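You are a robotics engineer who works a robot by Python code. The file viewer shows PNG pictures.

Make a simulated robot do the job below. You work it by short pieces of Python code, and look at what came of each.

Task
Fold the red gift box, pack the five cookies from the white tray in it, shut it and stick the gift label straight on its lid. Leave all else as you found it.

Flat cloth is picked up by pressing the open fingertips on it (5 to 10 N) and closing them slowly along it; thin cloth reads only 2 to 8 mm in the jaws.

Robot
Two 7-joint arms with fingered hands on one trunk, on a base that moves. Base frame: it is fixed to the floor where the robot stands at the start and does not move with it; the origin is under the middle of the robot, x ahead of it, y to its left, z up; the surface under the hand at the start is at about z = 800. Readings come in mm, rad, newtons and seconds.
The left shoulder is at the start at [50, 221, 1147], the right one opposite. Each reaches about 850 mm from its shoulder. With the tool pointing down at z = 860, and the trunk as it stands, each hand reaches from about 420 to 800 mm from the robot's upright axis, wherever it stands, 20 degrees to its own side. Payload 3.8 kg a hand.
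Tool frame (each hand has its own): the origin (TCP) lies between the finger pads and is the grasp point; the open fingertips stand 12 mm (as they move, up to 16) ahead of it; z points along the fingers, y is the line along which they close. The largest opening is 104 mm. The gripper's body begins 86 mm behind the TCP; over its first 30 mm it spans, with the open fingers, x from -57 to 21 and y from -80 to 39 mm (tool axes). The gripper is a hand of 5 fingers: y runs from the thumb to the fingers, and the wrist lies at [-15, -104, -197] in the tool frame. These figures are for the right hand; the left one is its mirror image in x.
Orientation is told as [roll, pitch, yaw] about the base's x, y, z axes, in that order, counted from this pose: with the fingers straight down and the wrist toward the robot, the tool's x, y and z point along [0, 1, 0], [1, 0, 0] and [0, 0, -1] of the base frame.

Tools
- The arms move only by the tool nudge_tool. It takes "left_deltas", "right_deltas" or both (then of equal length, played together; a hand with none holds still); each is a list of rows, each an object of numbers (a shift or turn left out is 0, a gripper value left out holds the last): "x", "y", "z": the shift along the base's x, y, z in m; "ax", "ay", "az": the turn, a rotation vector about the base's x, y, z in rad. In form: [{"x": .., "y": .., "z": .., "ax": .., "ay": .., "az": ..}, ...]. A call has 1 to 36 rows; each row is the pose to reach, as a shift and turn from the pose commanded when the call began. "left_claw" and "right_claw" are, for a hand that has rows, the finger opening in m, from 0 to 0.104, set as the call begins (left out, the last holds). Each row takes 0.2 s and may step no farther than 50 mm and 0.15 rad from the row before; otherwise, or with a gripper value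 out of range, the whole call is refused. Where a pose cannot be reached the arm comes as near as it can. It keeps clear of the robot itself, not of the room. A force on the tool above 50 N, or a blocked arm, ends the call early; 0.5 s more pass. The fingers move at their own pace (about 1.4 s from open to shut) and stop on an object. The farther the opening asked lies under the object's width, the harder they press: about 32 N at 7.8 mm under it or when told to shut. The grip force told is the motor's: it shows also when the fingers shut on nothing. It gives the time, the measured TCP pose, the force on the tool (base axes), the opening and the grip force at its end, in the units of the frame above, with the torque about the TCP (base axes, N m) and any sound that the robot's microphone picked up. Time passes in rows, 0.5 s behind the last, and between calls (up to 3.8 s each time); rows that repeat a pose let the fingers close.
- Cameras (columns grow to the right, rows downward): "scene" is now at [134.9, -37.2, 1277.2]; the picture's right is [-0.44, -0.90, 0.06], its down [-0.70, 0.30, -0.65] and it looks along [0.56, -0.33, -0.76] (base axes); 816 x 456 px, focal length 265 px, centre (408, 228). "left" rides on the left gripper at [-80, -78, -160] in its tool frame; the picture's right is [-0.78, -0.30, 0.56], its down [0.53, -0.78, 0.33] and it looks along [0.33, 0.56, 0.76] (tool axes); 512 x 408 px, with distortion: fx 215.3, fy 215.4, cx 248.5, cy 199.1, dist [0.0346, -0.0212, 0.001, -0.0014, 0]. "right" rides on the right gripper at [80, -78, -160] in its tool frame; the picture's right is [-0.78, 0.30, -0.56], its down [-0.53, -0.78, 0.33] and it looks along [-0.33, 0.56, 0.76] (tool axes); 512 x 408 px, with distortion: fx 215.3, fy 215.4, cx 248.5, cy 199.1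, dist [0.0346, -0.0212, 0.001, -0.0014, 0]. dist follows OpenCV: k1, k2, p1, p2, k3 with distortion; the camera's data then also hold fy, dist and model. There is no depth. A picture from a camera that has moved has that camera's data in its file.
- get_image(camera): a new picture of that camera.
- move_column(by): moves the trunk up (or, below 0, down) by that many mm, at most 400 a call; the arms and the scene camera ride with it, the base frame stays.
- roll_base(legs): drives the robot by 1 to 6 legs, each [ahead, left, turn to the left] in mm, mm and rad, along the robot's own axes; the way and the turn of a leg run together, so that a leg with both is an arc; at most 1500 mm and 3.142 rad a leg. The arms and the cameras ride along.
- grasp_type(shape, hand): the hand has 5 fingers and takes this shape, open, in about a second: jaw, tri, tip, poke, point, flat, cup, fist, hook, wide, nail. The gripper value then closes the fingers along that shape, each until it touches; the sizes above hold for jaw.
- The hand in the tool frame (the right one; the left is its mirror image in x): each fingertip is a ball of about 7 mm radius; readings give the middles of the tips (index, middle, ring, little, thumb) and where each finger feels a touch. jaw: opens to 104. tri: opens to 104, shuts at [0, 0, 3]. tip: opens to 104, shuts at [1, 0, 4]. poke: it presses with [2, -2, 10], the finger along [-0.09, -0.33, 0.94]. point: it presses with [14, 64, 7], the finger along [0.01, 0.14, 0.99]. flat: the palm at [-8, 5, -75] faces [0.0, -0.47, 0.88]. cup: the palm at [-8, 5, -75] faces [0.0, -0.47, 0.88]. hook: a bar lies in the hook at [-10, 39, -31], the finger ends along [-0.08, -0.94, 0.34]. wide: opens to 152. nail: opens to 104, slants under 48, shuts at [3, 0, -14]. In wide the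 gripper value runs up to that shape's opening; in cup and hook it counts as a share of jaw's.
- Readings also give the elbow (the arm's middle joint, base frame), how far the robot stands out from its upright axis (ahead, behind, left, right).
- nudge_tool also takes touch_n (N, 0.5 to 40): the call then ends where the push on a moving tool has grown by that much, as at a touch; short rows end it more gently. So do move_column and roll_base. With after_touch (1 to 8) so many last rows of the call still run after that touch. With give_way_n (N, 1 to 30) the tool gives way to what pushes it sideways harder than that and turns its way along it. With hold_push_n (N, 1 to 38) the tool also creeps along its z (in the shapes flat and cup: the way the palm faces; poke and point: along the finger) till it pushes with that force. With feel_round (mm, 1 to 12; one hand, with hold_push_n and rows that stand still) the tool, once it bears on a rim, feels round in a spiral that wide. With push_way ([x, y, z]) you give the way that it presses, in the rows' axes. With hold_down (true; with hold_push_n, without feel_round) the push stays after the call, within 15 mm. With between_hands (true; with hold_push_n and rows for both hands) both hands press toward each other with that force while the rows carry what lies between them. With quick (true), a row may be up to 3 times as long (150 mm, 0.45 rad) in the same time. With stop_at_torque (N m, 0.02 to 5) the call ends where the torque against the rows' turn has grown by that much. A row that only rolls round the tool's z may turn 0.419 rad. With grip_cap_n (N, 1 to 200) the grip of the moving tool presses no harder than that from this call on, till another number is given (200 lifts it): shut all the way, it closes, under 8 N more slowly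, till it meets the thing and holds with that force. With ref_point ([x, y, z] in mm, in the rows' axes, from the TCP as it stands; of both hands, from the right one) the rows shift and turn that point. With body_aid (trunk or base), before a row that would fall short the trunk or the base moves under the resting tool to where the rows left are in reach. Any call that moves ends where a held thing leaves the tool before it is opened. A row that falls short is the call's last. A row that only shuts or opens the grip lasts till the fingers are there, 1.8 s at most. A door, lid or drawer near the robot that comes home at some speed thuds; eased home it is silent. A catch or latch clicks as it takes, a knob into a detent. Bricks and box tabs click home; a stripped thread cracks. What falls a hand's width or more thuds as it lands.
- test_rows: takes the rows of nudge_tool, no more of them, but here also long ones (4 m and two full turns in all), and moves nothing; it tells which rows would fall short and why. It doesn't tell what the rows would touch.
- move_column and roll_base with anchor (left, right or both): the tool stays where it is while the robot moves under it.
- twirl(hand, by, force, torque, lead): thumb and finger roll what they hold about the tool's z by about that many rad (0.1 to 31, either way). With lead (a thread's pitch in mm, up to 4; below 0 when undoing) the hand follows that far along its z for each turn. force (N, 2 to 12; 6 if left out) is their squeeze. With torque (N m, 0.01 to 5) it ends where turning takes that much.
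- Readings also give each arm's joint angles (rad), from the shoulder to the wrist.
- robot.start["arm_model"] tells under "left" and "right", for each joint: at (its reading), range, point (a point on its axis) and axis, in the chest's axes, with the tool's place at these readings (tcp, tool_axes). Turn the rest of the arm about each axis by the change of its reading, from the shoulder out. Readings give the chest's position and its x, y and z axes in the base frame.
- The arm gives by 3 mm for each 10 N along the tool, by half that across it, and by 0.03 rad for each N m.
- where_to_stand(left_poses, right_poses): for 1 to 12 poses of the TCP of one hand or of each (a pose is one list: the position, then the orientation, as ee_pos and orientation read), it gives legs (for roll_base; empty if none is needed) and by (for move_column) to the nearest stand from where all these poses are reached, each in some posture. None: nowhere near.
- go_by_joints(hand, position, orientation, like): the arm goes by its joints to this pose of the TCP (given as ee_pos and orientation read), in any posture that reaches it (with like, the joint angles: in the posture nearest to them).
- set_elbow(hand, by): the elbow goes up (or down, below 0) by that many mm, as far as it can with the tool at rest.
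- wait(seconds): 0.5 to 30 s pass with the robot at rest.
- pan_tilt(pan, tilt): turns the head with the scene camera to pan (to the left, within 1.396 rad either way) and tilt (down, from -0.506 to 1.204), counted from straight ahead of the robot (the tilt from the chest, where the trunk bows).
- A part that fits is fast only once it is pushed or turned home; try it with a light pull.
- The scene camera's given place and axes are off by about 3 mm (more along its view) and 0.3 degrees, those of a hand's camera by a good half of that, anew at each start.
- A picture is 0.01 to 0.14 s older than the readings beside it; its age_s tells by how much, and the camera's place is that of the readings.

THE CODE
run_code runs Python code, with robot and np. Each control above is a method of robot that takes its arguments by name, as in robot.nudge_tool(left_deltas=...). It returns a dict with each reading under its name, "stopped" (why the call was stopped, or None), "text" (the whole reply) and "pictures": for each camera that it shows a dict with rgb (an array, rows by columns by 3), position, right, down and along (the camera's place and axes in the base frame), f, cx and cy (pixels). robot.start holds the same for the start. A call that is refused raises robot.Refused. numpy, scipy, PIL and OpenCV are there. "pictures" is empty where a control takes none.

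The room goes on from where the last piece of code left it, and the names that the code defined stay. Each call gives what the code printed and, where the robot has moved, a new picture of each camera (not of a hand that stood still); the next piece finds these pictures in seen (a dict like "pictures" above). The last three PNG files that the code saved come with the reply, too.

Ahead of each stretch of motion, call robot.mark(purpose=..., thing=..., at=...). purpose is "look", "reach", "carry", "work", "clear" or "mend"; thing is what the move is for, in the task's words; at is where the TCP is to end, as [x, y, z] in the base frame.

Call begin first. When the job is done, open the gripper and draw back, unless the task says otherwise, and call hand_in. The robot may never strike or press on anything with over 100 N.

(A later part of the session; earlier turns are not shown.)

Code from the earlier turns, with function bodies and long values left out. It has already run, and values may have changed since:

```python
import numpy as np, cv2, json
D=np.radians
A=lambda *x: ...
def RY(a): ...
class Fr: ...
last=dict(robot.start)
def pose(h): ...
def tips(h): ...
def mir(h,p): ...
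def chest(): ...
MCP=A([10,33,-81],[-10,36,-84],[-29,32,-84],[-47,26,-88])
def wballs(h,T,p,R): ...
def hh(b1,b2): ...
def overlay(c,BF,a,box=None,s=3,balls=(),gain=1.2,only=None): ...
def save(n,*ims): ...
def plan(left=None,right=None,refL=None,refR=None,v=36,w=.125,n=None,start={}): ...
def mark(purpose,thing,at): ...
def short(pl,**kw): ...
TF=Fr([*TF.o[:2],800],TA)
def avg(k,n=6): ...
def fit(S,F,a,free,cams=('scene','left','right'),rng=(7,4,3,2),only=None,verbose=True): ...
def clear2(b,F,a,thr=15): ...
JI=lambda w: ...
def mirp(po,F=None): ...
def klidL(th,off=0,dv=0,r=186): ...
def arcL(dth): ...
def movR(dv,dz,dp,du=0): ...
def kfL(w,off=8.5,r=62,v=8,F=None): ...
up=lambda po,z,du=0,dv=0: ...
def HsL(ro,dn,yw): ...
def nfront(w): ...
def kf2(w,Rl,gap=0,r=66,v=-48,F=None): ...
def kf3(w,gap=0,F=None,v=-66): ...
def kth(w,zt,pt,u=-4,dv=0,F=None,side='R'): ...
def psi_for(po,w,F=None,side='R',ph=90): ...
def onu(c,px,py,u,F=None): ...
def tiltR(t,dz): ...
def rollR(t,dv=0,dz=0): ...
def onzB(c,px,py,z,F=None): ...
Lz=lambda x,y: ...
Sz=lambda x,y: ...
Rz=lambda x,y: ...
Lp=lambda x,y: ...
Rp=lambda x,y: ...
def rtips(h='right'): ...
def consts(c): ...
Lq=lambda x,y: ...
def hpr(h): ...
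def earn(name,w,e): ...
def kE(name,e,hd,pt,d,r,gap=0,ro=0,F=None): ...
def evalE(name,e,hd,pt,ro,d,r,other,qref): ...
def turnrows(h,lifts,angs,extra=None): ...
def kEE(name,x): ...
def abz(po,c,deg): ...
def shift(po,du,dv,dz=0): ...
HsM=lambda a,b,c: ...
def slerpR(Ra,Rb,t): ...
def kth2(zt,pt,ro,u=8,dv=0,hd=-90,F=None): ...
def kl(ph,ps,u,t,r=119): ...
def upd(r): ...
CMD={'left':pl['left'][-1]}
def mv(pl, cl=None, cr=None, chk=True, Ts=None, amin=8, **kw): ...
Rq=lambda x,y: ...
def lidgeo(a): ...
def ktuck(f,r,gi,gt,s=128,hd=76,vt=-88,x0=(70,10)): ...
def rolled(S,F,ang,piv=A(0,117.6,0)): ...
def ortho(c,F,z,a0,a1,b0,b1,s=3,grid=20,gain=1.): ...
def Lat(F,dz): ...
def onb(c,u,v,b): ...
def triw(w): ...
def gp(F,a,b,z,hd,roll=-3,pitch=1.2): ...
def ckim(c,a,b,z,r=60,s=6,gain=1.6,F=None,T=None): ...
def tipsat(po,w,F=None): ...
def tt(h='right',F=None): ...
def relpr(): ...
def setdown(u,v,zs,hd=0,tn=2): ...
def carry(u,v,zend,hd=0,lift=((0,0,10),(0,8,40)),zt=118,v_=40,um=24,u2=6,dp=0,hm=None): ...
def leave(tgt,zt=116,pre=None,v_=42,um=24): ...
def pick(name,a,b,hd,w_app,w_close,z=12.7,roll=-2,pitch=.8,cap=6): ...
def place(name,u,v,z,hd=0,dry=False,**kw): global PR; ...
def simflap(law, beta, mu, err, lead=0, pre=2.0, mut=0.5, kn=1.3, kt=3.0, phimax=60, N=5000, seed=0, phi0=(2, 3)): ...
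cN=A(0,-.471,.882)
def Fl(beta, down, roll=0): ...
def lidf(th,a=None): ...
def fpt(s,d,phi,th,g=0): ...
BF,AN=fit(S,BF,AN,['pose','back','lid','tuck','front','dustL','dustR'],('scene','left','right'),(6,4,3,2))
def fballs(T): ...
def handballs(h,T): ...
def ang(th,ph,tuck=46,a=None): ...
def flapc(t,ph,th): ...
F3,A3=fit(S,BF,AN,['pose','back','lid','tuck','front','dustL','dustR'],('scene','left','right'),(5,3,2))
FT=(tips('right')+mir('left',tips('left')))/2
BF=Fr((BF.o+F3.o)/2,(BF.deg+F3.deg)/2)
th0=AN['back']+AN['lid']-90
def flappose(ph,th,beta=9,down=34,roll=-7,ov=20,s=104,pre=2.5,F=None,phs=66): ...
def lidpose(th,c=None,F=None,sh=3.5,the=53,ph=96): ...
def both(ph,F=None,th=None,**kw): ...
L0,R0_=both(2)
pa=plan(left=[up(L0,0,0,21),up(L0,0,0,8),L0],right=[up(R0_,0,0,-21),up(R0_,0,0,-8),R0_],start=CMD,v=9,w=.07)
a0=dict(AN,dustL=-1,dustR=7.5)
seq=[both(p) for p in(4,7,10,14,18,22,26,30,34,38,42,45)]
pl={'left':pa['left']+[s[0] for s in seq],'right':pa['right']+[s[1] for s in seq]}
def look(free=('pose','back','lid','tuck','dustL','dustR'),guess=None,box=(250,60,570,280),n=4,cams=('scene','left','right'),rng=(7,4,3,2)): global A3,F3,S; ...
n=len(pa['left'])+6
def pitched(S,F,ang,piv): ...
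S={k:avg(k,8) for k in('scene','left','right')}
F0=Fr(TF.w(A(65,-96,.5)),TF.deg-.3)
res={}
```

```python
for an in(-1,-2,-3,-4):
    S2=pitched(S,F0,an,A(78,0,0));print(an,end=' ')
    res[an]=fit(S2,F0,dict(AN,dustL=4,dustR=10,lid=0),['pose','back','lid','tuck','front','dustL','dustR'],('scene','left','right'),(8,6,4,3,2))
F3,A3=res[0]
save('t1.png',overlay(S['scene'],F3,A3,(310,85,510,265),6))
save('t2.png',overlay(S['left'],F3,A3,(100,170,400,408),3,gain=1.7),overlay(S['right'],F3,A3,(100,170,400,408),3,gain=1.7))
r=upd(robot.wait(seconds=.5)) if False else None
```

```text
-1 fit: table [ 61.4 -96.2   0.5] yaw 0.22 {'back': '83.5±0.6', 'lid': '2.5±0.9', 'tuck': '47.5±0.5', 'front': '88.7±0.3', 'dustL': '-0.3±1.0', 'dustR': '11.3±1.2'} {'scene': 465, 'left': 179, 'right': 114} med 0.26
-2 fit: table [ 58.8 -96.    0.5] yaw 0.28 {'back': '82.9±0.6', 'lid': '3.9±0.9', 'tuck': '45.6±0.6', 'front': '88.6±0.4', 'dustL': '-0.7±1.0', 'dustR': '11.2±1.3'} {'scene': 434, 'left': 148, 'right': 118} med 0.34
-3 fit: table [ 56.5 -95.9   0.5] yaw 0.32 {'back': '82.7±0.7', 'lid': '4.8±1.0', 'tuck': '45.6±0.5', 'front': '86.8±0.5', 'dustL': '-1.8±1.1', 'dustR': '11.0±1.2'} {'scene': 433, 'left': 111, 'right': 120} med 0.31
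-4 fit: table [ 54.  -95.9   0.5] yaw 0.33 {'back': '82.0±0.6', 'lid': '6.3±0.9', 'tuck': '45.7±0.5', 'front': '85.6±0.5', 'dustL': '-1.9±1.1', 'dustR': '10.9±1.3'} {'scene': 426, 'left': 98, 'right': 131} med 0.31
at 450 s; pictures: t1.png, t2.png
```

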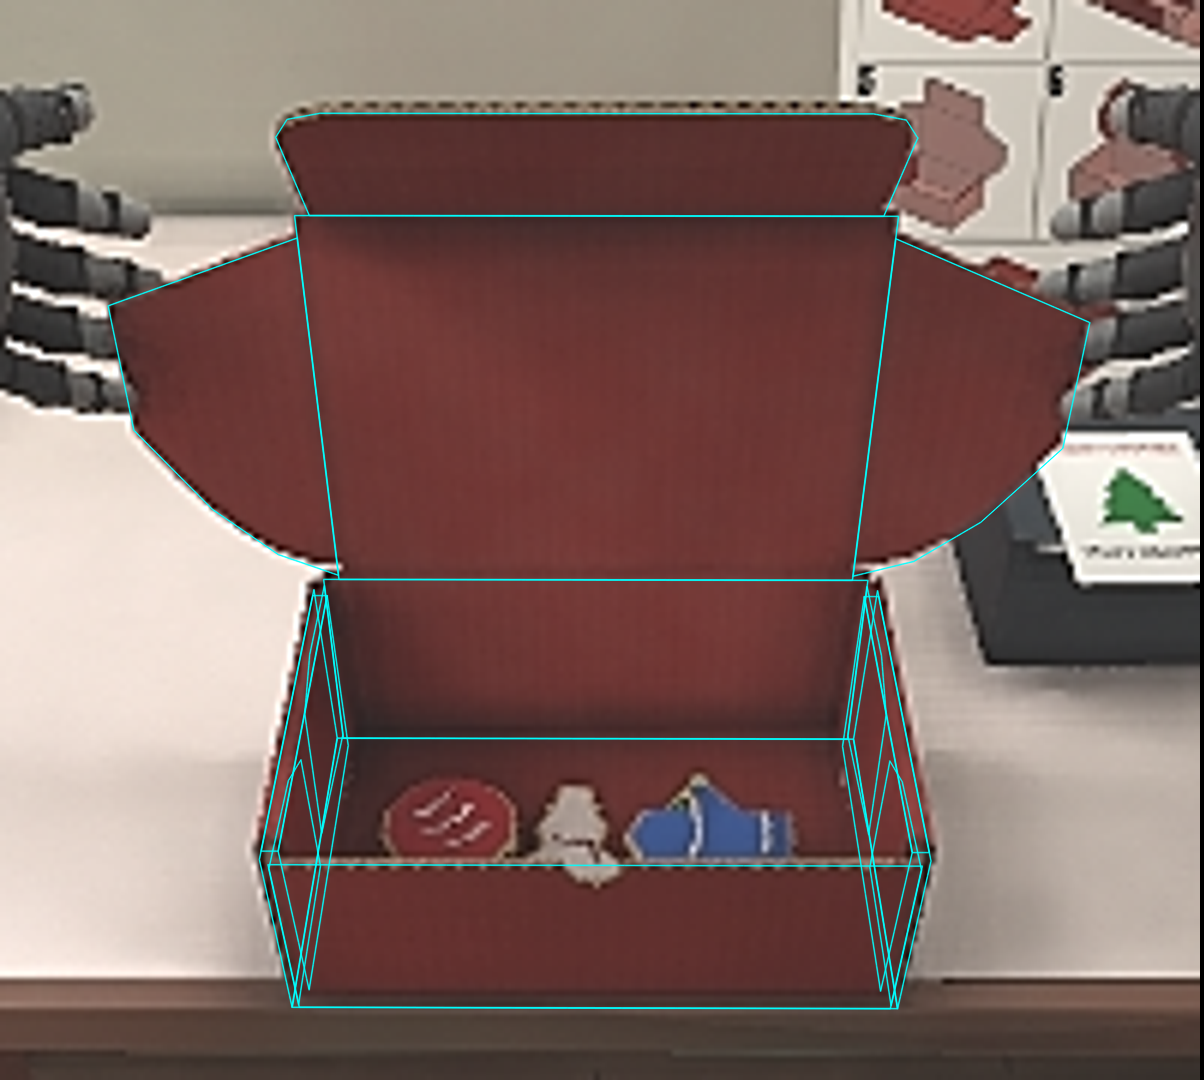

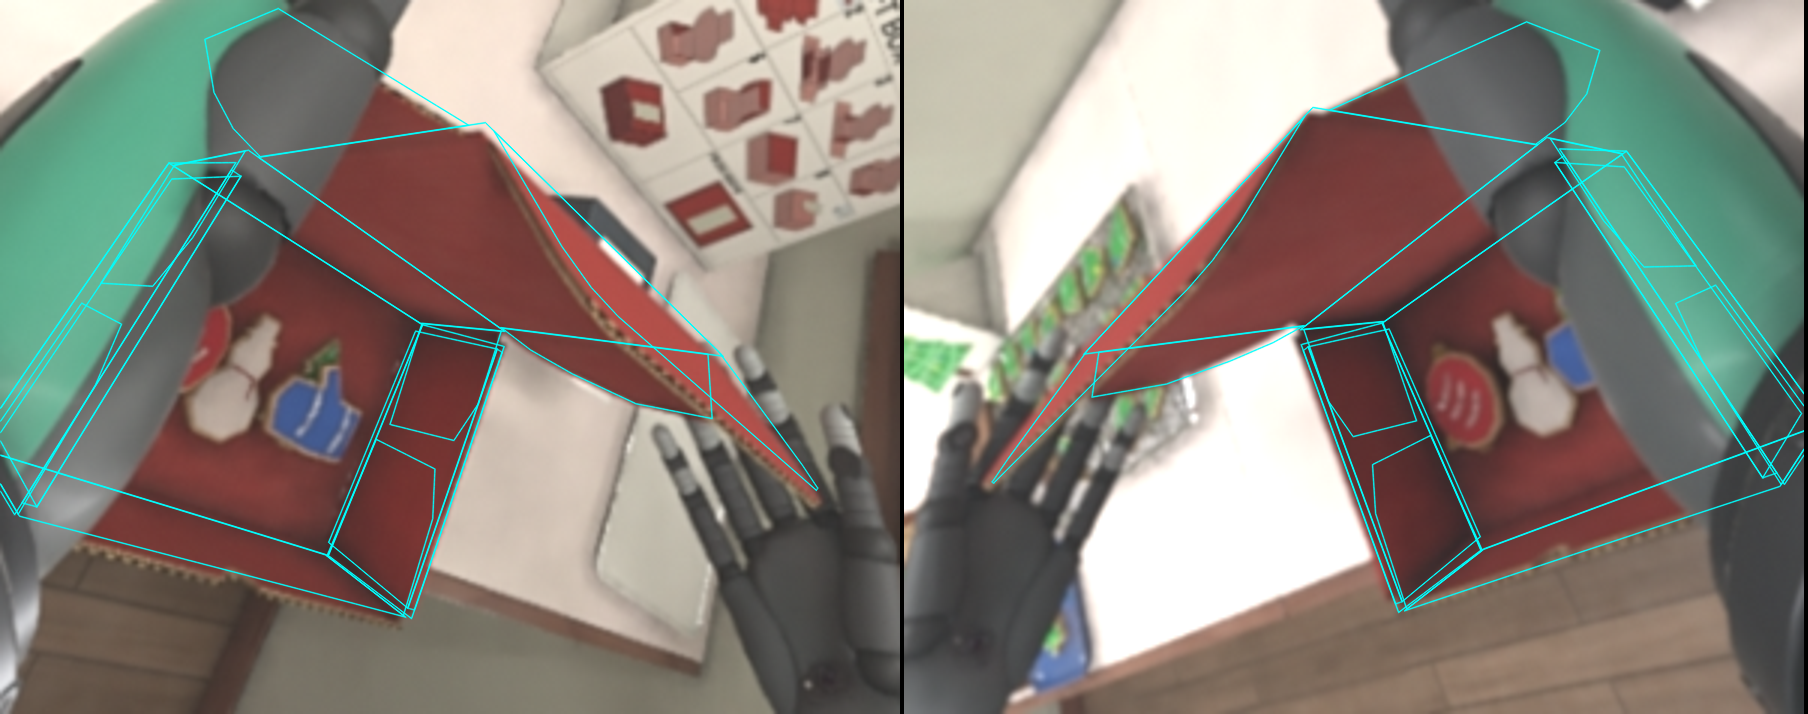

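```python
for h in('left','right'):
    T=mir(h,tips(h));t=mir(h,np.array(last[h+'_touch'][2]));p,R=pose(h);pc,Rc=CMD[h]
    print(h,'defl N',((T-FT)@cN).round(1),'x',(T-FT)[:,0].round(1))
    x=t-T[2];ax=(T[2]-MCP[2])/np.linalg.norm(T[2]-MCP[2]);print(' along',round(x@ax,1),'radial',np.round(x-ax*(x@ax),1),round(np.linalg.norm(x-ax*(x@ax)),1))
    tl=np.array(last[h+'_touch'][2]);print(' touch meas',BF.l(p+R@tl).round(1),'on cmd pose',BF.l(pc+Rc@tl).round(1),'planned last',BF.l(pl[h][n-1][0]+pl[h][n-1][1]@tl).round(1))
print(last['trunk travel left (down, up)'],TF.l(chest()[0]).round(1))
```

```text
left defl N [-0.1  0.4 -3.7  0.4  0.2] x [ 0.2 -0.2 -0.4  0.1  0.8]
 along -19.8 radial [-2.2 -2.9  3.3] 4.9
 touch meas [ 66.9 182.5 186.8] on cmd pose [ 66.9 180.2 187.6] planned last [ 66.9 180.2 187.6]
right defl N [ 0.1 -0.4 -2.5 -0.4 -0.2] x [-0.1  0.2 -1.1 -0.  -0.8]
 along -20.5 radial [-1.2 -3.2  3.6] 4.9
 touch meas [  63.3 -179.2  189.3] on cmd pose [  62.2 -177.6  189.2] planned last [  62.2 -177.6  189.2]
[-232.0, 224.0] [-530.8  -97.4  360.6]
at 450 s; pictures: none, as the robot has not moved
```

```python
BFo=BF;BF=Fr(TF.w(A(64.5,-96.2,.5)),TF.deg);AN.update(back=84.5,lid=.4,front=87);th0=AN['back']+AN['lid']-90
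PIN={h:np.array(last[h+'_touch'][2])+2.3*cN for h in('left','right')}
P0={h:BF.l(CMD[h][0]+CMD[h][1]@PIN[h]) for h in PIN};RC={h:CMD[h][1] for h in PIN};print(P0)
vc=(P0['left'][1]+P0['right'][1])/2-.5
ul=96.6
def pinpose(h,ph,F,dz):
    sv=1 if h=='left' else -1
    x=A(ul-73.5*np.sin(D(ph)),vc+sv*(108.3+73.5*np.cos(D(ph))-1.15*F),P0[h][2]+dz);return BF.w(x)-RC[h]@PIN[h],RC[h]
ph0={h:np.degrees(np.arcsin((ul-P0[h][0])/73.5)) for h in PIN};print(ph0,[(BF.l(pinpose(h,ph0[h],3.9,0)[0])-BF.l(CMD[h][0])).round(1) for h in PIN])
steps=[(0,0,5.3,-1.5),(.05,0,6.5,-3),(.15,.05,7.3,-4.5),(.35,.1,7.5,-5),(.55,.25,7.5,-5),(.75,.5,7.3,-5),(.9,.75,7,-5),(1,1,6.6,-5)]
pl={'left':[pinpose('left',ph0['left']+(15-ph0['left'])*a,F,dz) for a,b,F,dz in steps],'right':[pinpose('right',ph0['right']+(15-ph0['right'])*b,F,dz) for a,b,F,dz in steps]}
mark('work','dust flaps of the red gift box',pinpose('right',90,2,0)[0])
r=mv(pl,chk=False)
rtips('left');rtips('right')
look(guess=dict(AN,dustL=13,dustR=15),free=('pose','back','lid','tuck','front','dustL','dustR'))
```

```text
{'left': array([ 91.41007557, 176.68986025, 187.84303234]), 'right': array([  81.22759723, -176.46277554,  189.39942368])}
{'left': np.float64(4.049094233760557), 'right': np.float64(12.07244729436775)} [array([0. , 0.1, 0. ]), array([0. , 0.4, 0. ])]
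stopped: None t 451.7
  left B [ 45.4 115.6 247.2] F [0.1 5.8 0.2] M [0.41 0.02 0.14] w 95.7 g 0.1 q [ 0.7  0.2 -0.1  1.7  0.8 -1.3  1.5]
  right B [  46.5 -116.8  247.5] F [-0.1 -7.   1.1] M [-0.4   0.02 -0.18] w 96.2 g 0.1 q [ 1.1  0.9 -0.9  1.7  1.2 -0.7  2. ]
  > left_touch: [-, -, [33.9, 73.8, -39.5], [51.6, 81.7, -35.5], -]
  > right_touch: [-, -, [-33.9, 73.2, -39.6], [-51.9, 81.0, -35.5], -]
  > left joints allow a turn about the tool's z of: [2.443, -1.92]
  > right joints allow a turn about the tool's z of: [1.92, -2.618]
  > stops so far: 1
  off left [ 0.8  3.2 -1.5] 1.0
  off right [-0.7 -3.6 -1.5] 0.8
left tips [[118.6, 173.1, 210.6], [115.0, 170.5, 185.0], [93.7, 169.5, 171.4], [61.4, 175.4, 167.8], [97.6, 179.8, 260.3]] 
 touch [None, None, [71.0, 178.2, 187.4], [68.3, 177.0, 167.8], None]
right tips [[118.0, -176.2, 210.5], [114.7, -174.5, 185.7], [95.3, -176.4, 172.4], [61.3, -177.2, 168.0], [96.5, -183.0, 258.7]] 
 touch [None, None, [69.9, -179.7, 187.7], [67.0, -178.2, 167.9], None]
fit: table [ 64.6 -97.2   0.5] yaw 0.3 {'back': '86.6±0.5', 'lid': '-0.7±0.8', 'tuck': '46.2±0.4', 'front': '86.9±0.3', 'dustL': '13.9±1.2', 'dustR': '16.6±1.2'} {'scene': 485, 'left': 181, 'right': 170} med 0.27
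at 452 s; pictures: scene, right, left, t1.png, t2.png
```

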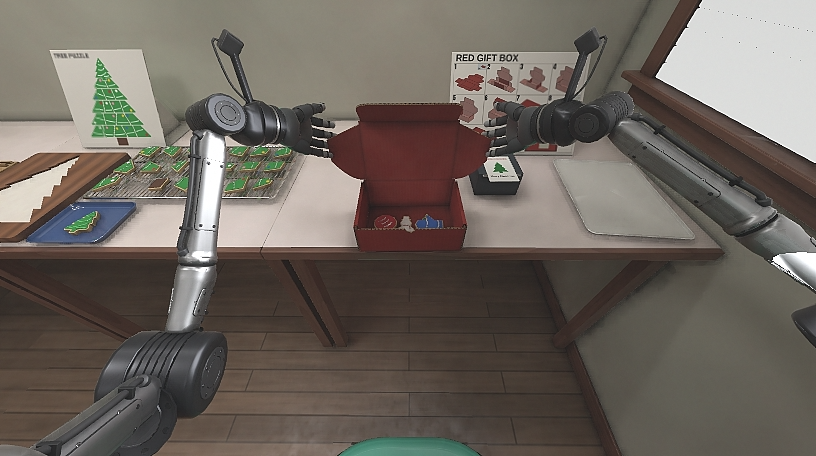

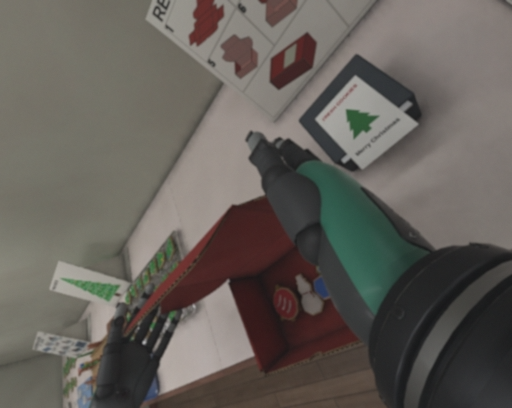

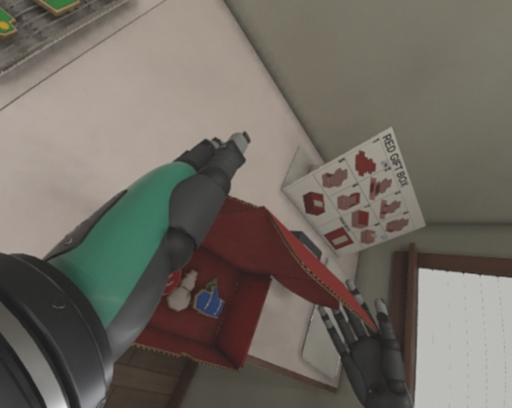

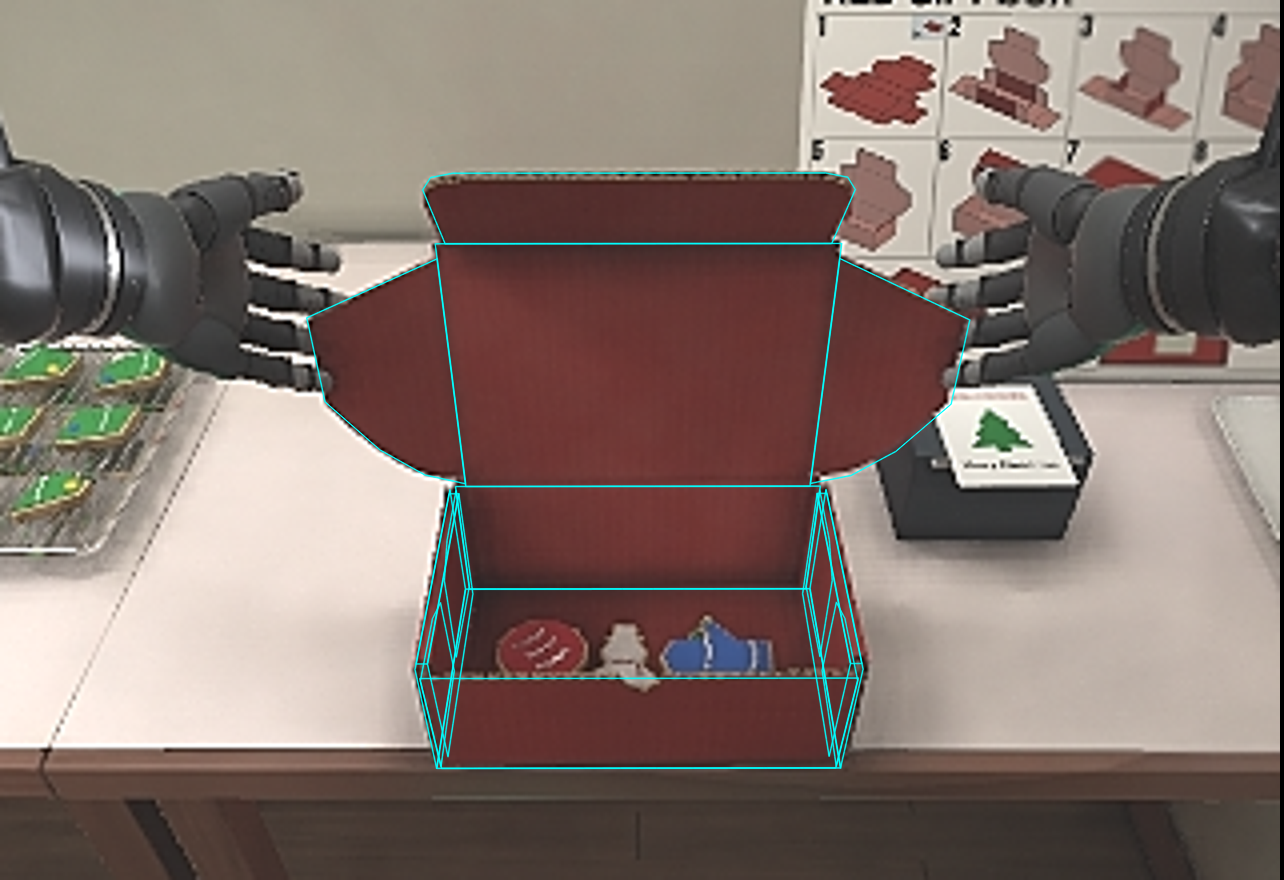

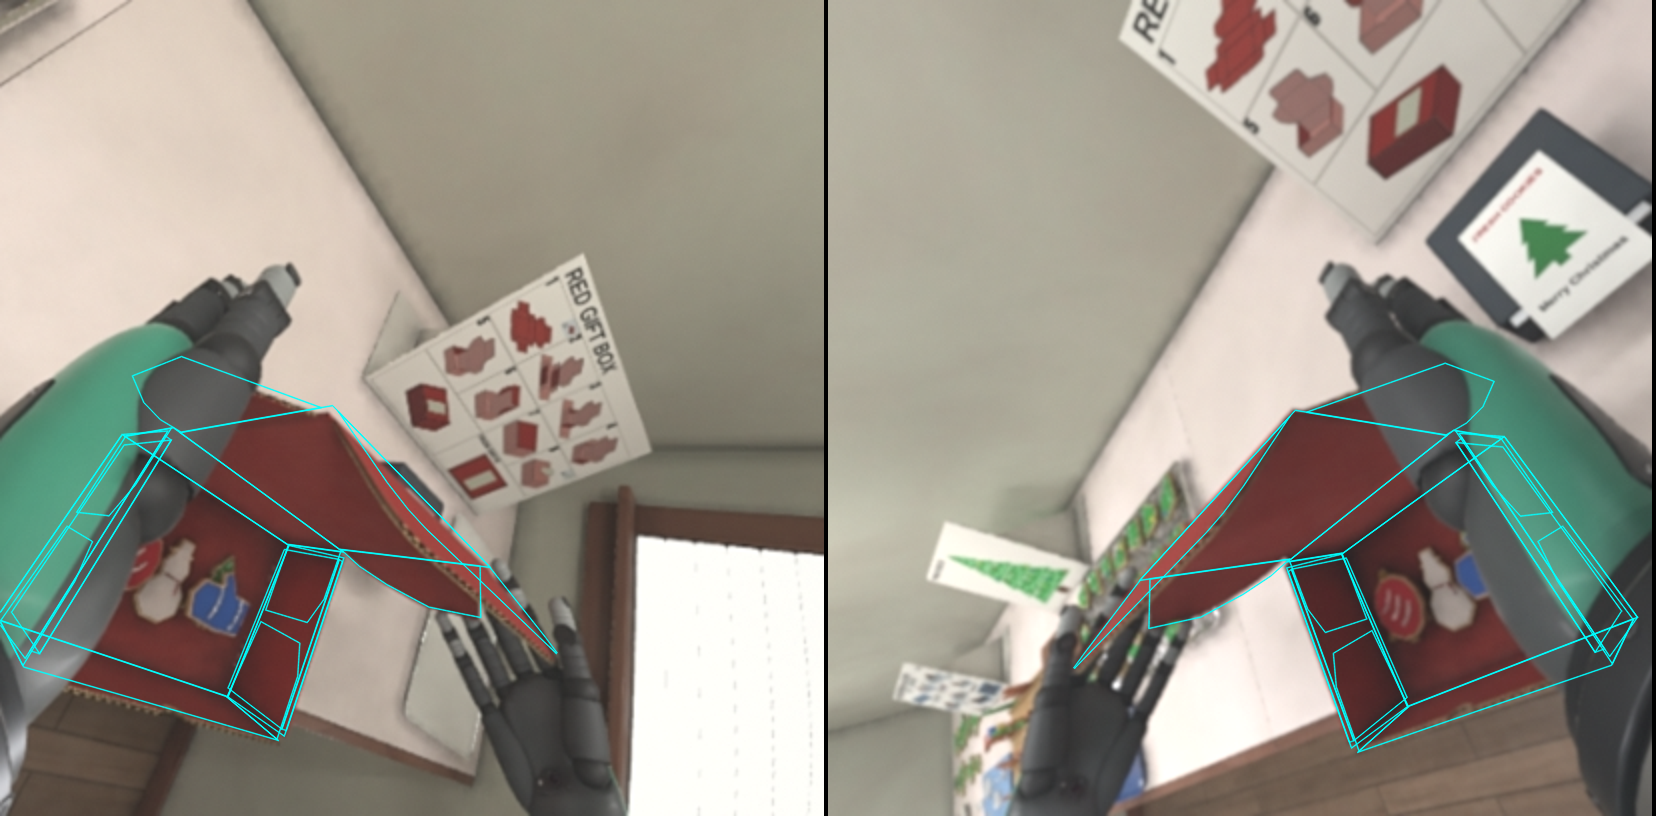

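```python
for h in PIN: print(h,((mir(h,tips(h))-FT)@cN).round(1))
PIN={h:np.array(last[h+'_touch'][2])+cN*.7*(-(mir(h,tips(h))-FT)[2]@cN) for h in('left','right')}
P0={h:BF.l(CMD[h][0]+CMD[h][1]@PIN[h]) for h in PIN};RC={h:CMD[h][1] for h in PIN};print(P0)
vc=(P0['left'][1]+P0['right'][1])/2;ul=(P0['left'][0]+P0['right'][0])/2+73.5*np.sin(D(15.5))
cmp_=(108.3+73.5*np.cos(D(15.5))-(P0['left'][1]-P0['right'][1])/2)/6.4;print(vc,ul,cmp_)
def pinpose(h,ph,F,dz):
    sv=1 if h=='left' else -1
    x=A(ul-73.5*np.sin(D(ph)),vc+sv*(108.3+73.5*np.cos(D(ph))-cmp_*F),P0[h][2]+dz);return BF.w(x)-RC[h]@PIN[h],RC[h]
phs=[17,19.5,22.5,26,30,34,38,42,46,49]
pl={h:[pinpose(h,p,min(6.6,1.75/np.sin(D(p)))+.5,(p-15)*.04) for p in phs] for h in PIN}
r=mv(pl,chk=False)
rtips('left');rtips('right')
look(guess=dict(AN,dustL=49,dustR=49),free=('pose','back','lid','tuck','front','dustL','dustR'))
```

```text
left [-0.1  0.4  2.6 -0.   0.2]
right [ 0.1 -0.4 -2.  -0.5 -0.2]
{'left': array([ 70.73406673, 175.56212336, 187.55763568]), 'right': array([  70.65481554, -173.84109068,  188.59034539])}
0.8605163399938363 90.33646177267175 0.6914423889950072
stopped: None t 454.2
  left B [  9.6  93.4 248.6] F [0.5 1.6 1.2] M [ 0.13 -0.02  0.04] w 95.7 g 0.1 q [ 0.6  0.2 -0.1  1.9  0.7 -1.3  1.6]
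  right B [ 12.5 -94.9 250.9] F [-0.8 -2.5  1. ] M [-0.25 -0.03 -0.11] w 96.2 g 0.0 q [ 1.1  0.9 -0.8  1.9  1.1 -0.8  2.1]
  > left_touch: [-, -, [32.5, 72.0, -38.2], -, -]
  > right_touch: [-, -, [-34.0, 72.9, -40.2], [-52.9, 83.0, -36.3], -]
  > left joints allow a turn about the tool's z of: [1.047, -1.92]
  > right joints allow a turn about the tool's z of: [2.094, -6.283]
  > stops so far: 1
  off left [ 0.8  1.2 -1.4] 0.4
  off right [ 1.  -1.9  0.5] 0.3
left tips [[83.0, 150.1, 211.2], [79.2, 147.4, 185.6], [59.4, 147.9, 173.3], [24.6, 153.4, 169.4], [62.2, 157.5, 260.9]] 
 touch [None, None, [35.1, 153.5, 189.9], None, None]
right tips [[84.2, -153.6, 213.3], [80.8, -151.8, 188.5], [61.4, -153.7, 175.2], [27.3, -154.7, 171.0], [62.9, -160.8, 261.5]] 
 touch [None, None, [35.5, -157.7, 190.8], [33.8, -157.1, 169.1], None]
fit: table [ 63.8 -96.9   0.5] yaw 0.14 {'back': '85.4±0.7', 'lid': '-0.2±1.0', 'tuck': '46.2±0.6', 'front': '88.1±0.4', 'dustL': '49.4±1.3', 'dustR': '53.2±1.4'} {'scene': 488, 'left': 104, 'right': 147} med 0.29
at 454 s; pictures: scene, right, left, t1.png, t2.png
```

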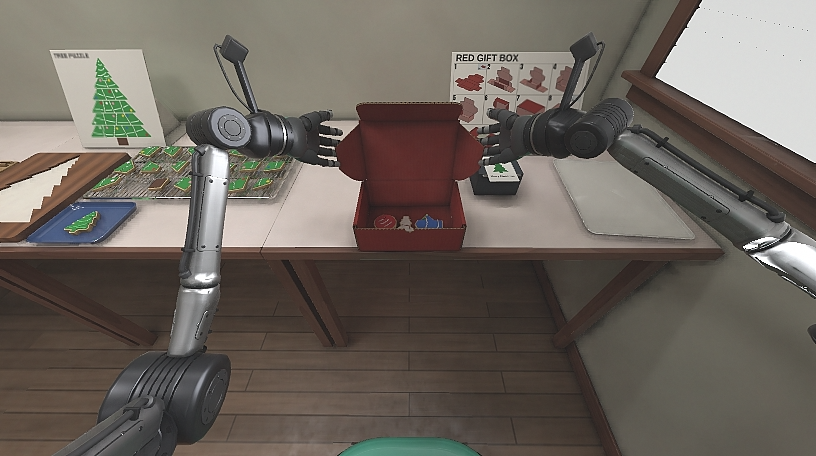

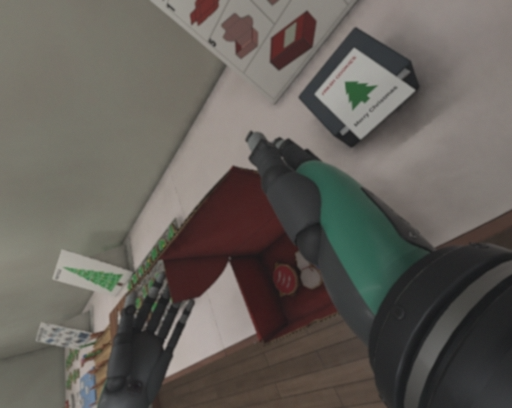

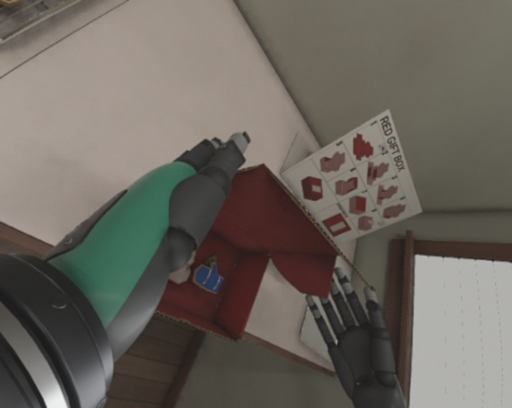

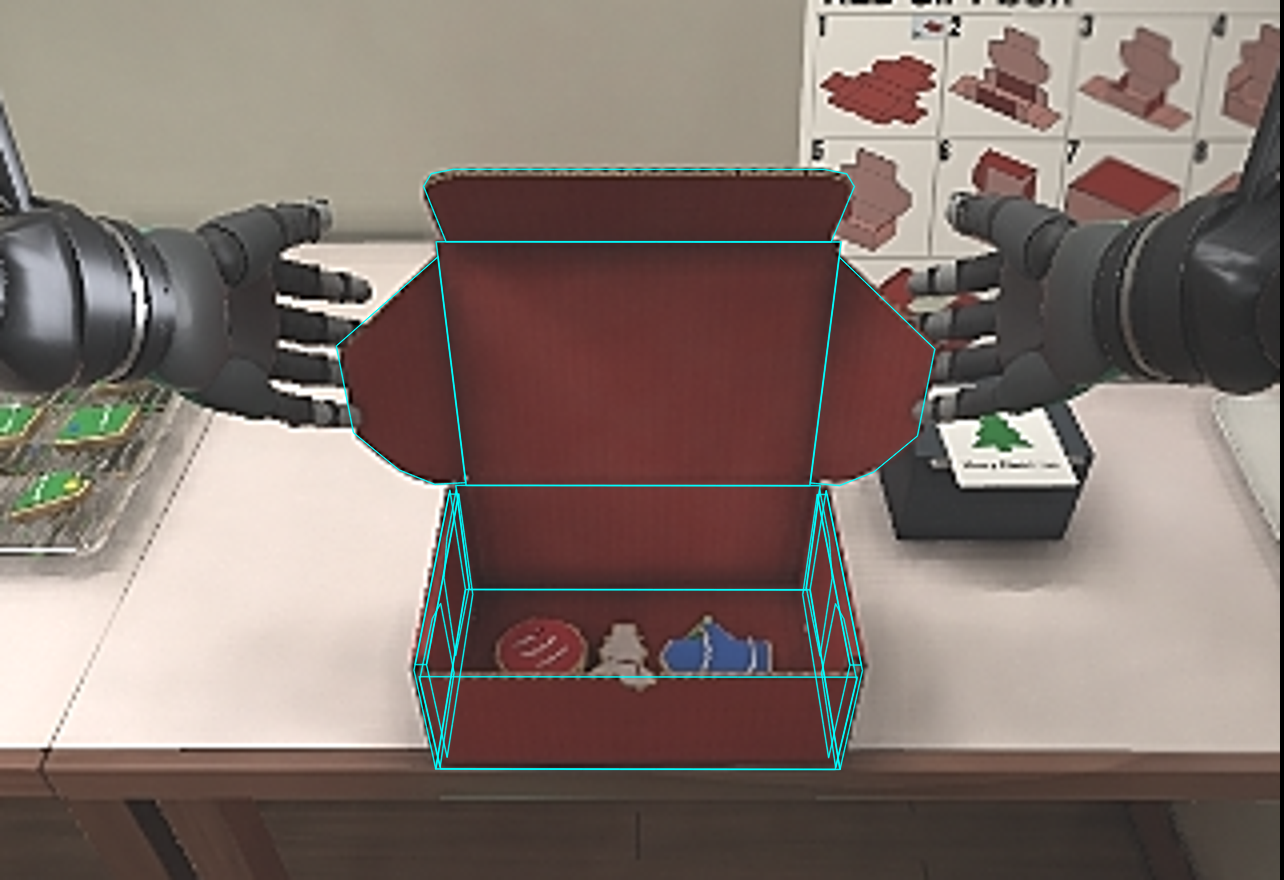

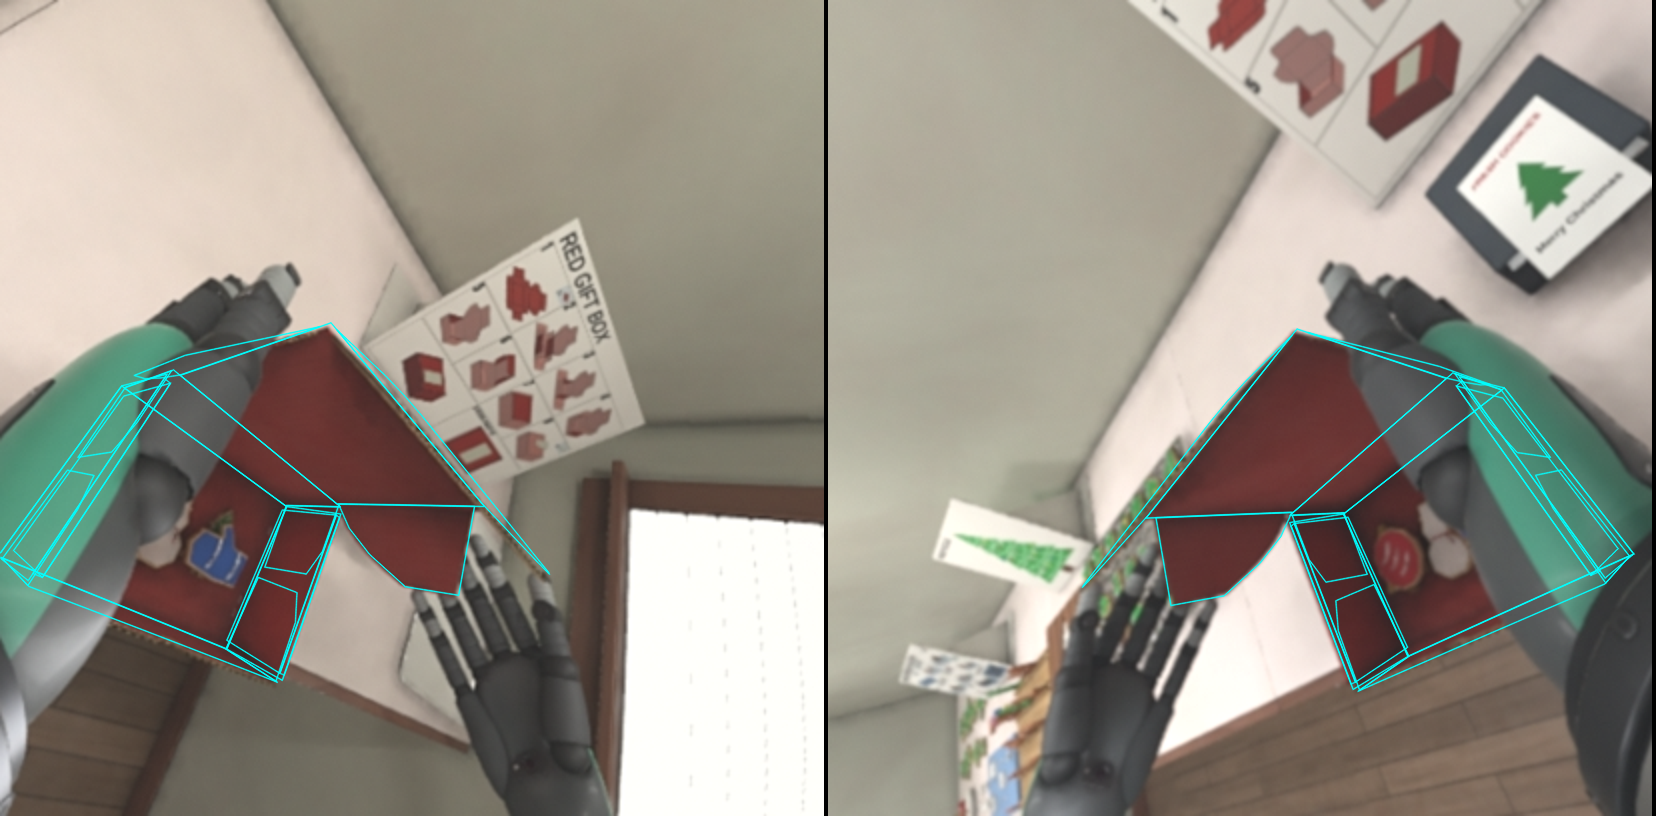

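```python
BF=Fr(BF.w(A(-.5,-1.3,0)),BF.deg);AN.update(back=85.8,lid=-.3,front=87.3);th0=AN['back']+AN['lid']-90
def mirl(h,x): return x*A(1,-1,1) if h=='left' else x
def tipsB(h,po,T=None): return [mirl(h,BF.l(po[0]+po[1]@mir(h,t))) for t in (FT if T is None else T)[:4]]
for h in PIN: print(h,[flapc(t,50,th0).tolist() for t in tipsB(h,CMD[h])])
def facepose(h,ph,th,sd,ref=2,Rw=None,M=125.):
    # sd: (s,d) on the flap of the fingertip ref; press along the flap's normal till the tips carry the crease moment
    Rw=RC[h] if Rw is None else Rw
    def at(g): return BF.w(mirl(h,fpt(sd[0],sd[1],ph,th,g)))-Rw@mir(h,FT[ref]),Rw
    for g in np.arange(16,-6,-.1):
        C=np.array([flapc(t,ph,th) for t in tipsB(h,at(g))]);ok=(C[:,1]<75)&(C[:,0]<143-C[:,1]*.34+2)
        f=np.maximum(0,8.5-C[:,2])*ok*1.25
        if (f*C[:,1]).sum()>=M: break
    return at(g-.5*f.sum()),f.round(1),C
SD={h:flapc(tipsB(h,CMD[h])[2],50,th0)[:2]+A(0,-1) for h in PIN}
phs=[54,58,62,66,70,74,78,82,86,90,93,96]
pl={h:[facepose(h,p,th0,SD[h]-A((p-50)*.03,0))[0] for p in phs] for h in PIN}
for p in(54,70,82,90,96): o=facepose('right',p,th0,SD['right']);print(p,BF.l(o[0][0]).round(1),o[1],o[2].round().tolist())
print(BF.l(CMD['right'][0]).round(1),BF.l(CMD['left'][0]).round(1),BF.l(pl['left'][0][0]).round(1))
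print(short(pl),clear2(wballs('right',FT,*pl['right'][-1]),BF,ang(th0,96),15),hh(wballs('left',FT,*pl['left'][-1]),wballs('right',FT,*pl['right'][-1])))
```

```text
left [[128.4, 35.1, 24.7], [103.0, 34.8, 21.9], [89.2, 49.9, 10.6], [82.3, 78.2, -8.5]]
right [[128.9, 34.7, 25.6], [103.5, 34.3, 22.7], [89.7, 49.0, 11.0], [82.7, 76.7, -9.0]]
54 [  6.6 -84.2 250.8] [0.  0.  2.6 0. ] [[129.0, 33.0, 20.0], [104.0, 32.0, 17.0], [90.0, 48.0, 6.0], [83.0, 77.0, -12.0]]
70 [ -0.9 -73.  251.4] [0.  0.  2.6 0. ] [[129.0, 30.0, 15.0], [104.0, 30.0, 12.0], [90.0, 48.0, 6.0], [83.0, 81.0, -3.0]]
82 [ -4.3 -63.6 251.7] [0.  0.  2.6 0. ] [[129.0, 28.0, 11.0], [104.0, 29.0, 9.0], [90.0, 48.0, 6.0], [83.0, 82.0, 4.0]]
90 [ -5.5 -57.4 251.8] [0.  2.  1.5 0. ] [[129.0, 28.0, 9.0], [104.0, 29.0, 7.0], [90.0, 48.0, 7.0], [83.0, 82.0, 10.0]]
96 [ -5.9 -52.9 251.8] [0.5 3.4 0.4 0. ] [[129.0, 28.0, 8.0], [104.0, 29.0, 6.0], [90.0, 48.0, 8.0], [83.0, 82.0, 14.0]]
[ 11.9 -91.7 250.4] [  9.3  93.5 250. ] [  4.1  86.2 250.3]
N=12 every row is in reach {'dustR:i2': -3, 'dustR:m2': -5, 'dustR:r2': -2, 'dustR:l2': 6} (204, 'm2', 'm2')
at 454 s; pictures: scene
```

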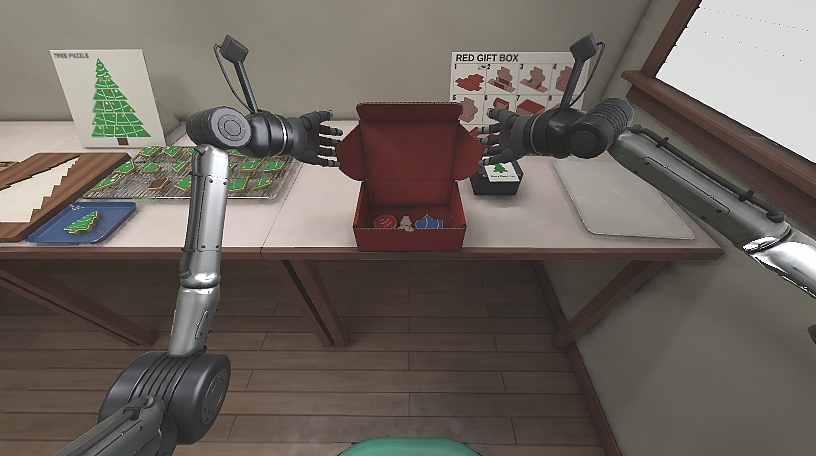

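```python
for h in PIN: pl[h]=[((CMD[h][0]+pl[h][0][0])/2,RC[h])]+pl[h]
r=mv(pl,chk=False)
rtips('left');rtips('right')
look(guess=dict(AN,dustL=95,dustR=95),free=('pose','back','lid','tuck','front','dustL','dustR'),box=(310,85,510,265))
```

```text
stopped: None t 457.3
  left B [ -8.   54.6 250. ] F [0.3 2.8 0.1] M [0.22 0.01 0.2 ] w 0.3 g 0.1 q [ 0.6  0.2 -0.2  1.9  0.7 -1.3  1.7]
  right B [ -6.  -53.6 251.1] F [ 0.5 -2.7  1. ] M [-0.19 -0.04 -0.15] w 96.2 g 0.1 q [ 1.   0.9 -0.9  2.   0.9 -0.8  2.3]
  > left_touch: [[-12.1, 93.9, -20.1], [10.1, 106.6, -16.1], [32.7, 96.0, -20.2], -, -]
  > right_touch: [[11.6, 95.6, -18.9], [-9.8, 105.5, -15.1], [-31.9, 96.0, -16.9], -, -]
  > left joints allow a turn about the tool's z of: [1.047, -1.745]
  > right joints allow a turn about the tool's z of: [2.269, -6.283]
  > stops so far: 1
left tips [[65.2, 112.1, 212.3], [62.2, 111.1, 187.2], [42.0, 113.0, 174.0], [6.8, 114.0, 170.7], [44.2, 119.0, 262.4]] 
 touch [[64.9, 106.6, 213.2], [63.2, 106.8, 187.3], [41.1, 106.4, 175.1], None, None]
right tips [[65.6, -112.3, 213.4], [62.1, -111.8, 188.3], [42.5, -109.8, 176.7], [7.6, -108.7, 172.7], [44.3, -119.6, 261.6]] 
 touch [[66.9, -106.7, 212.6], [63.6, -106.0, 188.9], [43.3, -103.2, 176.1], None, None]
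fit: table [ 60.3 -98.4   0.5] yaw -0.01 {'back': '91.0±1.6', 'lid': '-12.0±2.8', 'tuck': '54.0±1.1', 'front': '88.3±0.6', 'dustL': '92.8±2.0', 'dustR': '92.3±4.5'} {'scene': 370, 'left': 72, 'right': 78} med 0.4
at 458 s; pictures: scene, right, left, t1.png, t2.png
```

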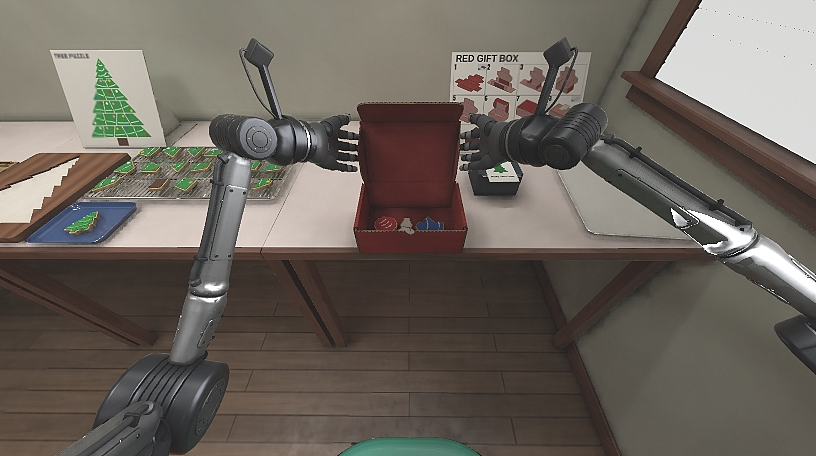

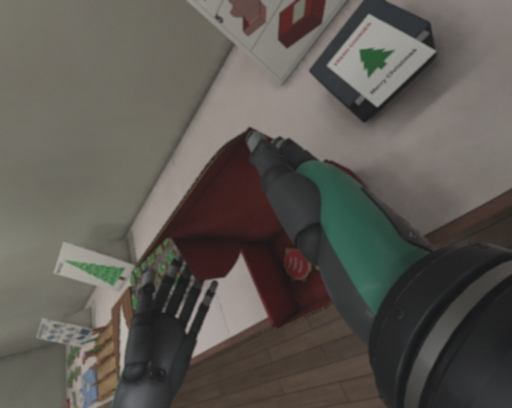

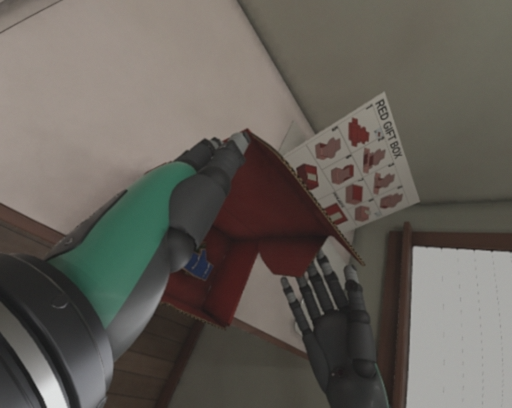

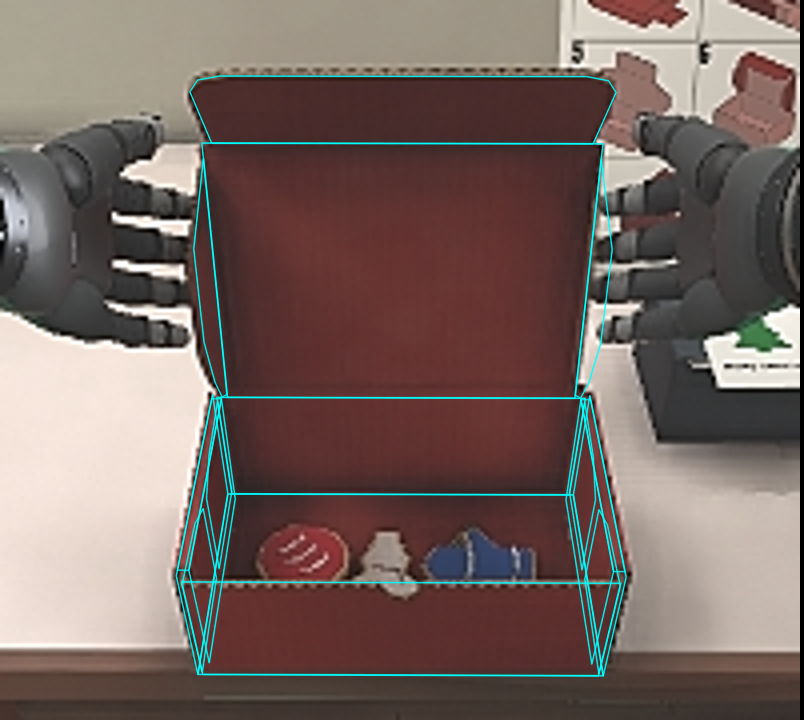

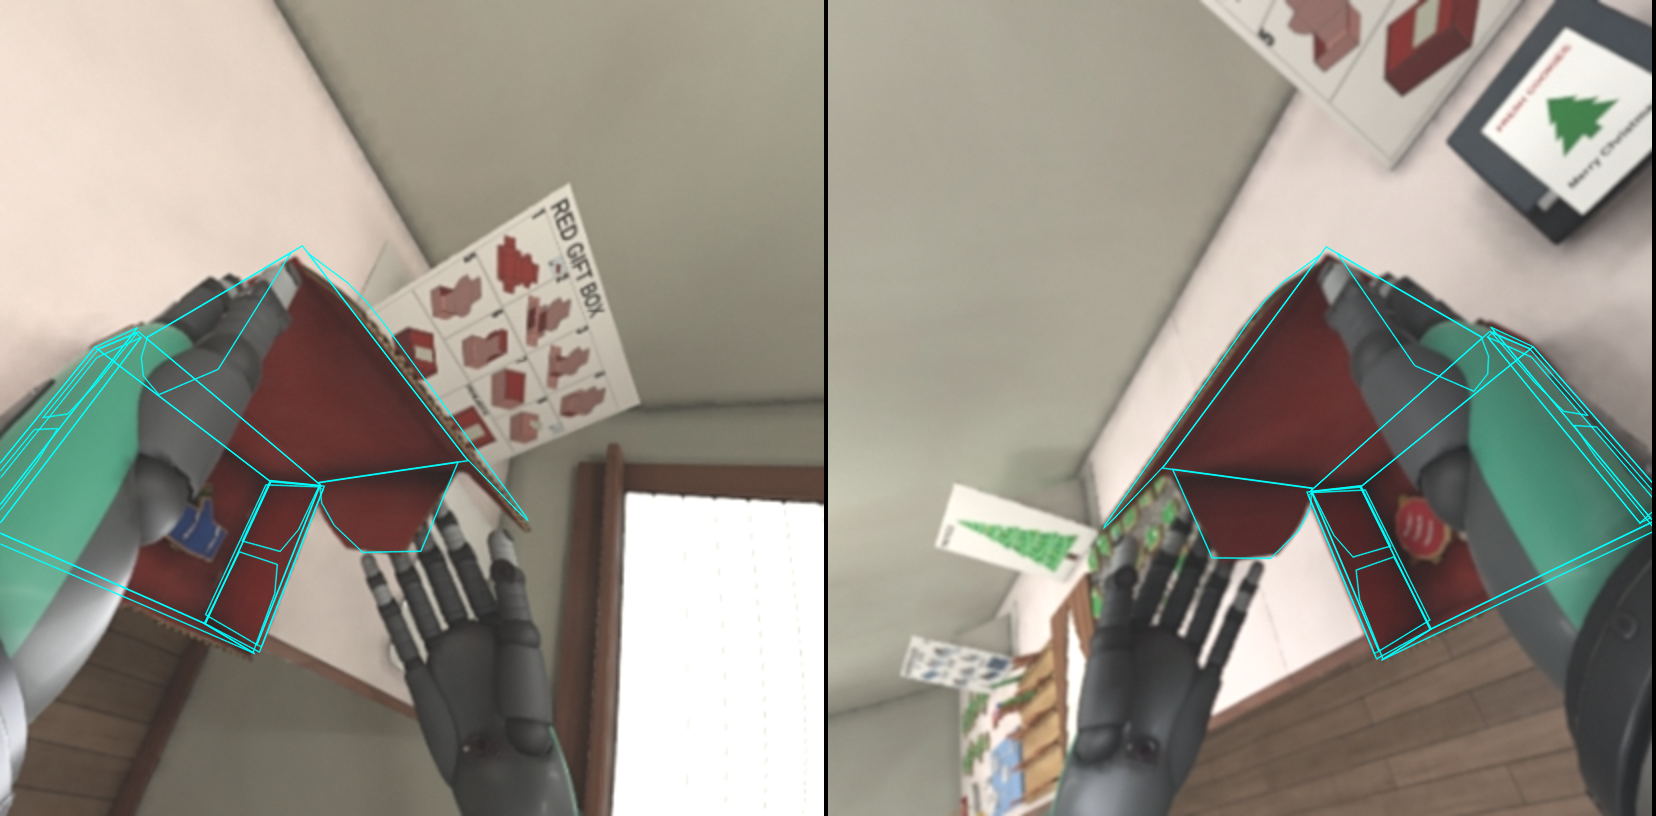

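```python
g=dict(AN,dustL=91,dustR=98.5,back=86,lid=-.8,tuck=46,front=87)
S={k:avg(k,8) for k in('scene','left','right')}
for cams in(('scene',),('scene','left','right'),('left','right')):
    F3,A3=fit(S,BF,g,['pose','lid'],cams,(5,3,2));print(BF.l(F3.o).round(1))
F3,A3=fit(S,BF,g,['pose','lid'],('scene','left','right'),(5,3,2))
save('t1.png',overlay(S['scene'],F3,A3,(330,90,490,260),6))
for h in PIN: print(h,(mir(h,tips(h))-FT).round(1).tolist())
```

```text
fit: table [ 59.7 -99.2   0.5] yaw 1.09 {'lid': '-1.7±0.2'} {'scene': 409} med 0.58
[-4.3 -1.7  0. ]
fit: table [ 59.1 -98.4   0.5] yaw 0.5 {'lid': '-1.9±0.2'} {'scene': 402, 'left': 52, 'right': 67} med 0.44
[-4.9 -0.9  0. ]
fit: table [ 57.9 -98.9   0.5] yaw 0.53 {'lid': '-5.0±0.3'} {'left': 79, 'right': 67} med 0.2
[-6.1 -1.4  0. ]
fit: table [ 59.1 -98.4   0.5] yaw 0.5 {'lid': '-1.9±0.2'} {'scene': 402, 'left': 52, 'right': 67} med 0.44
left [[-0.2, 0.3, -0.3], [0.2, 1.2, -1.2], [-0.8, 1.7, -2.1], [-0.4, -0.4, -0.4], [0.8, -0.4, 0.0]]
right [[-0.1, 0.0, 0.1], [-0.1, 0.7, -1.8], [0.6, -0.4, 0.5], [0.5, -2.3, 3.5], [-0.8, 0.5, 0.0]]
at 458 s; pictures: t1.png
```

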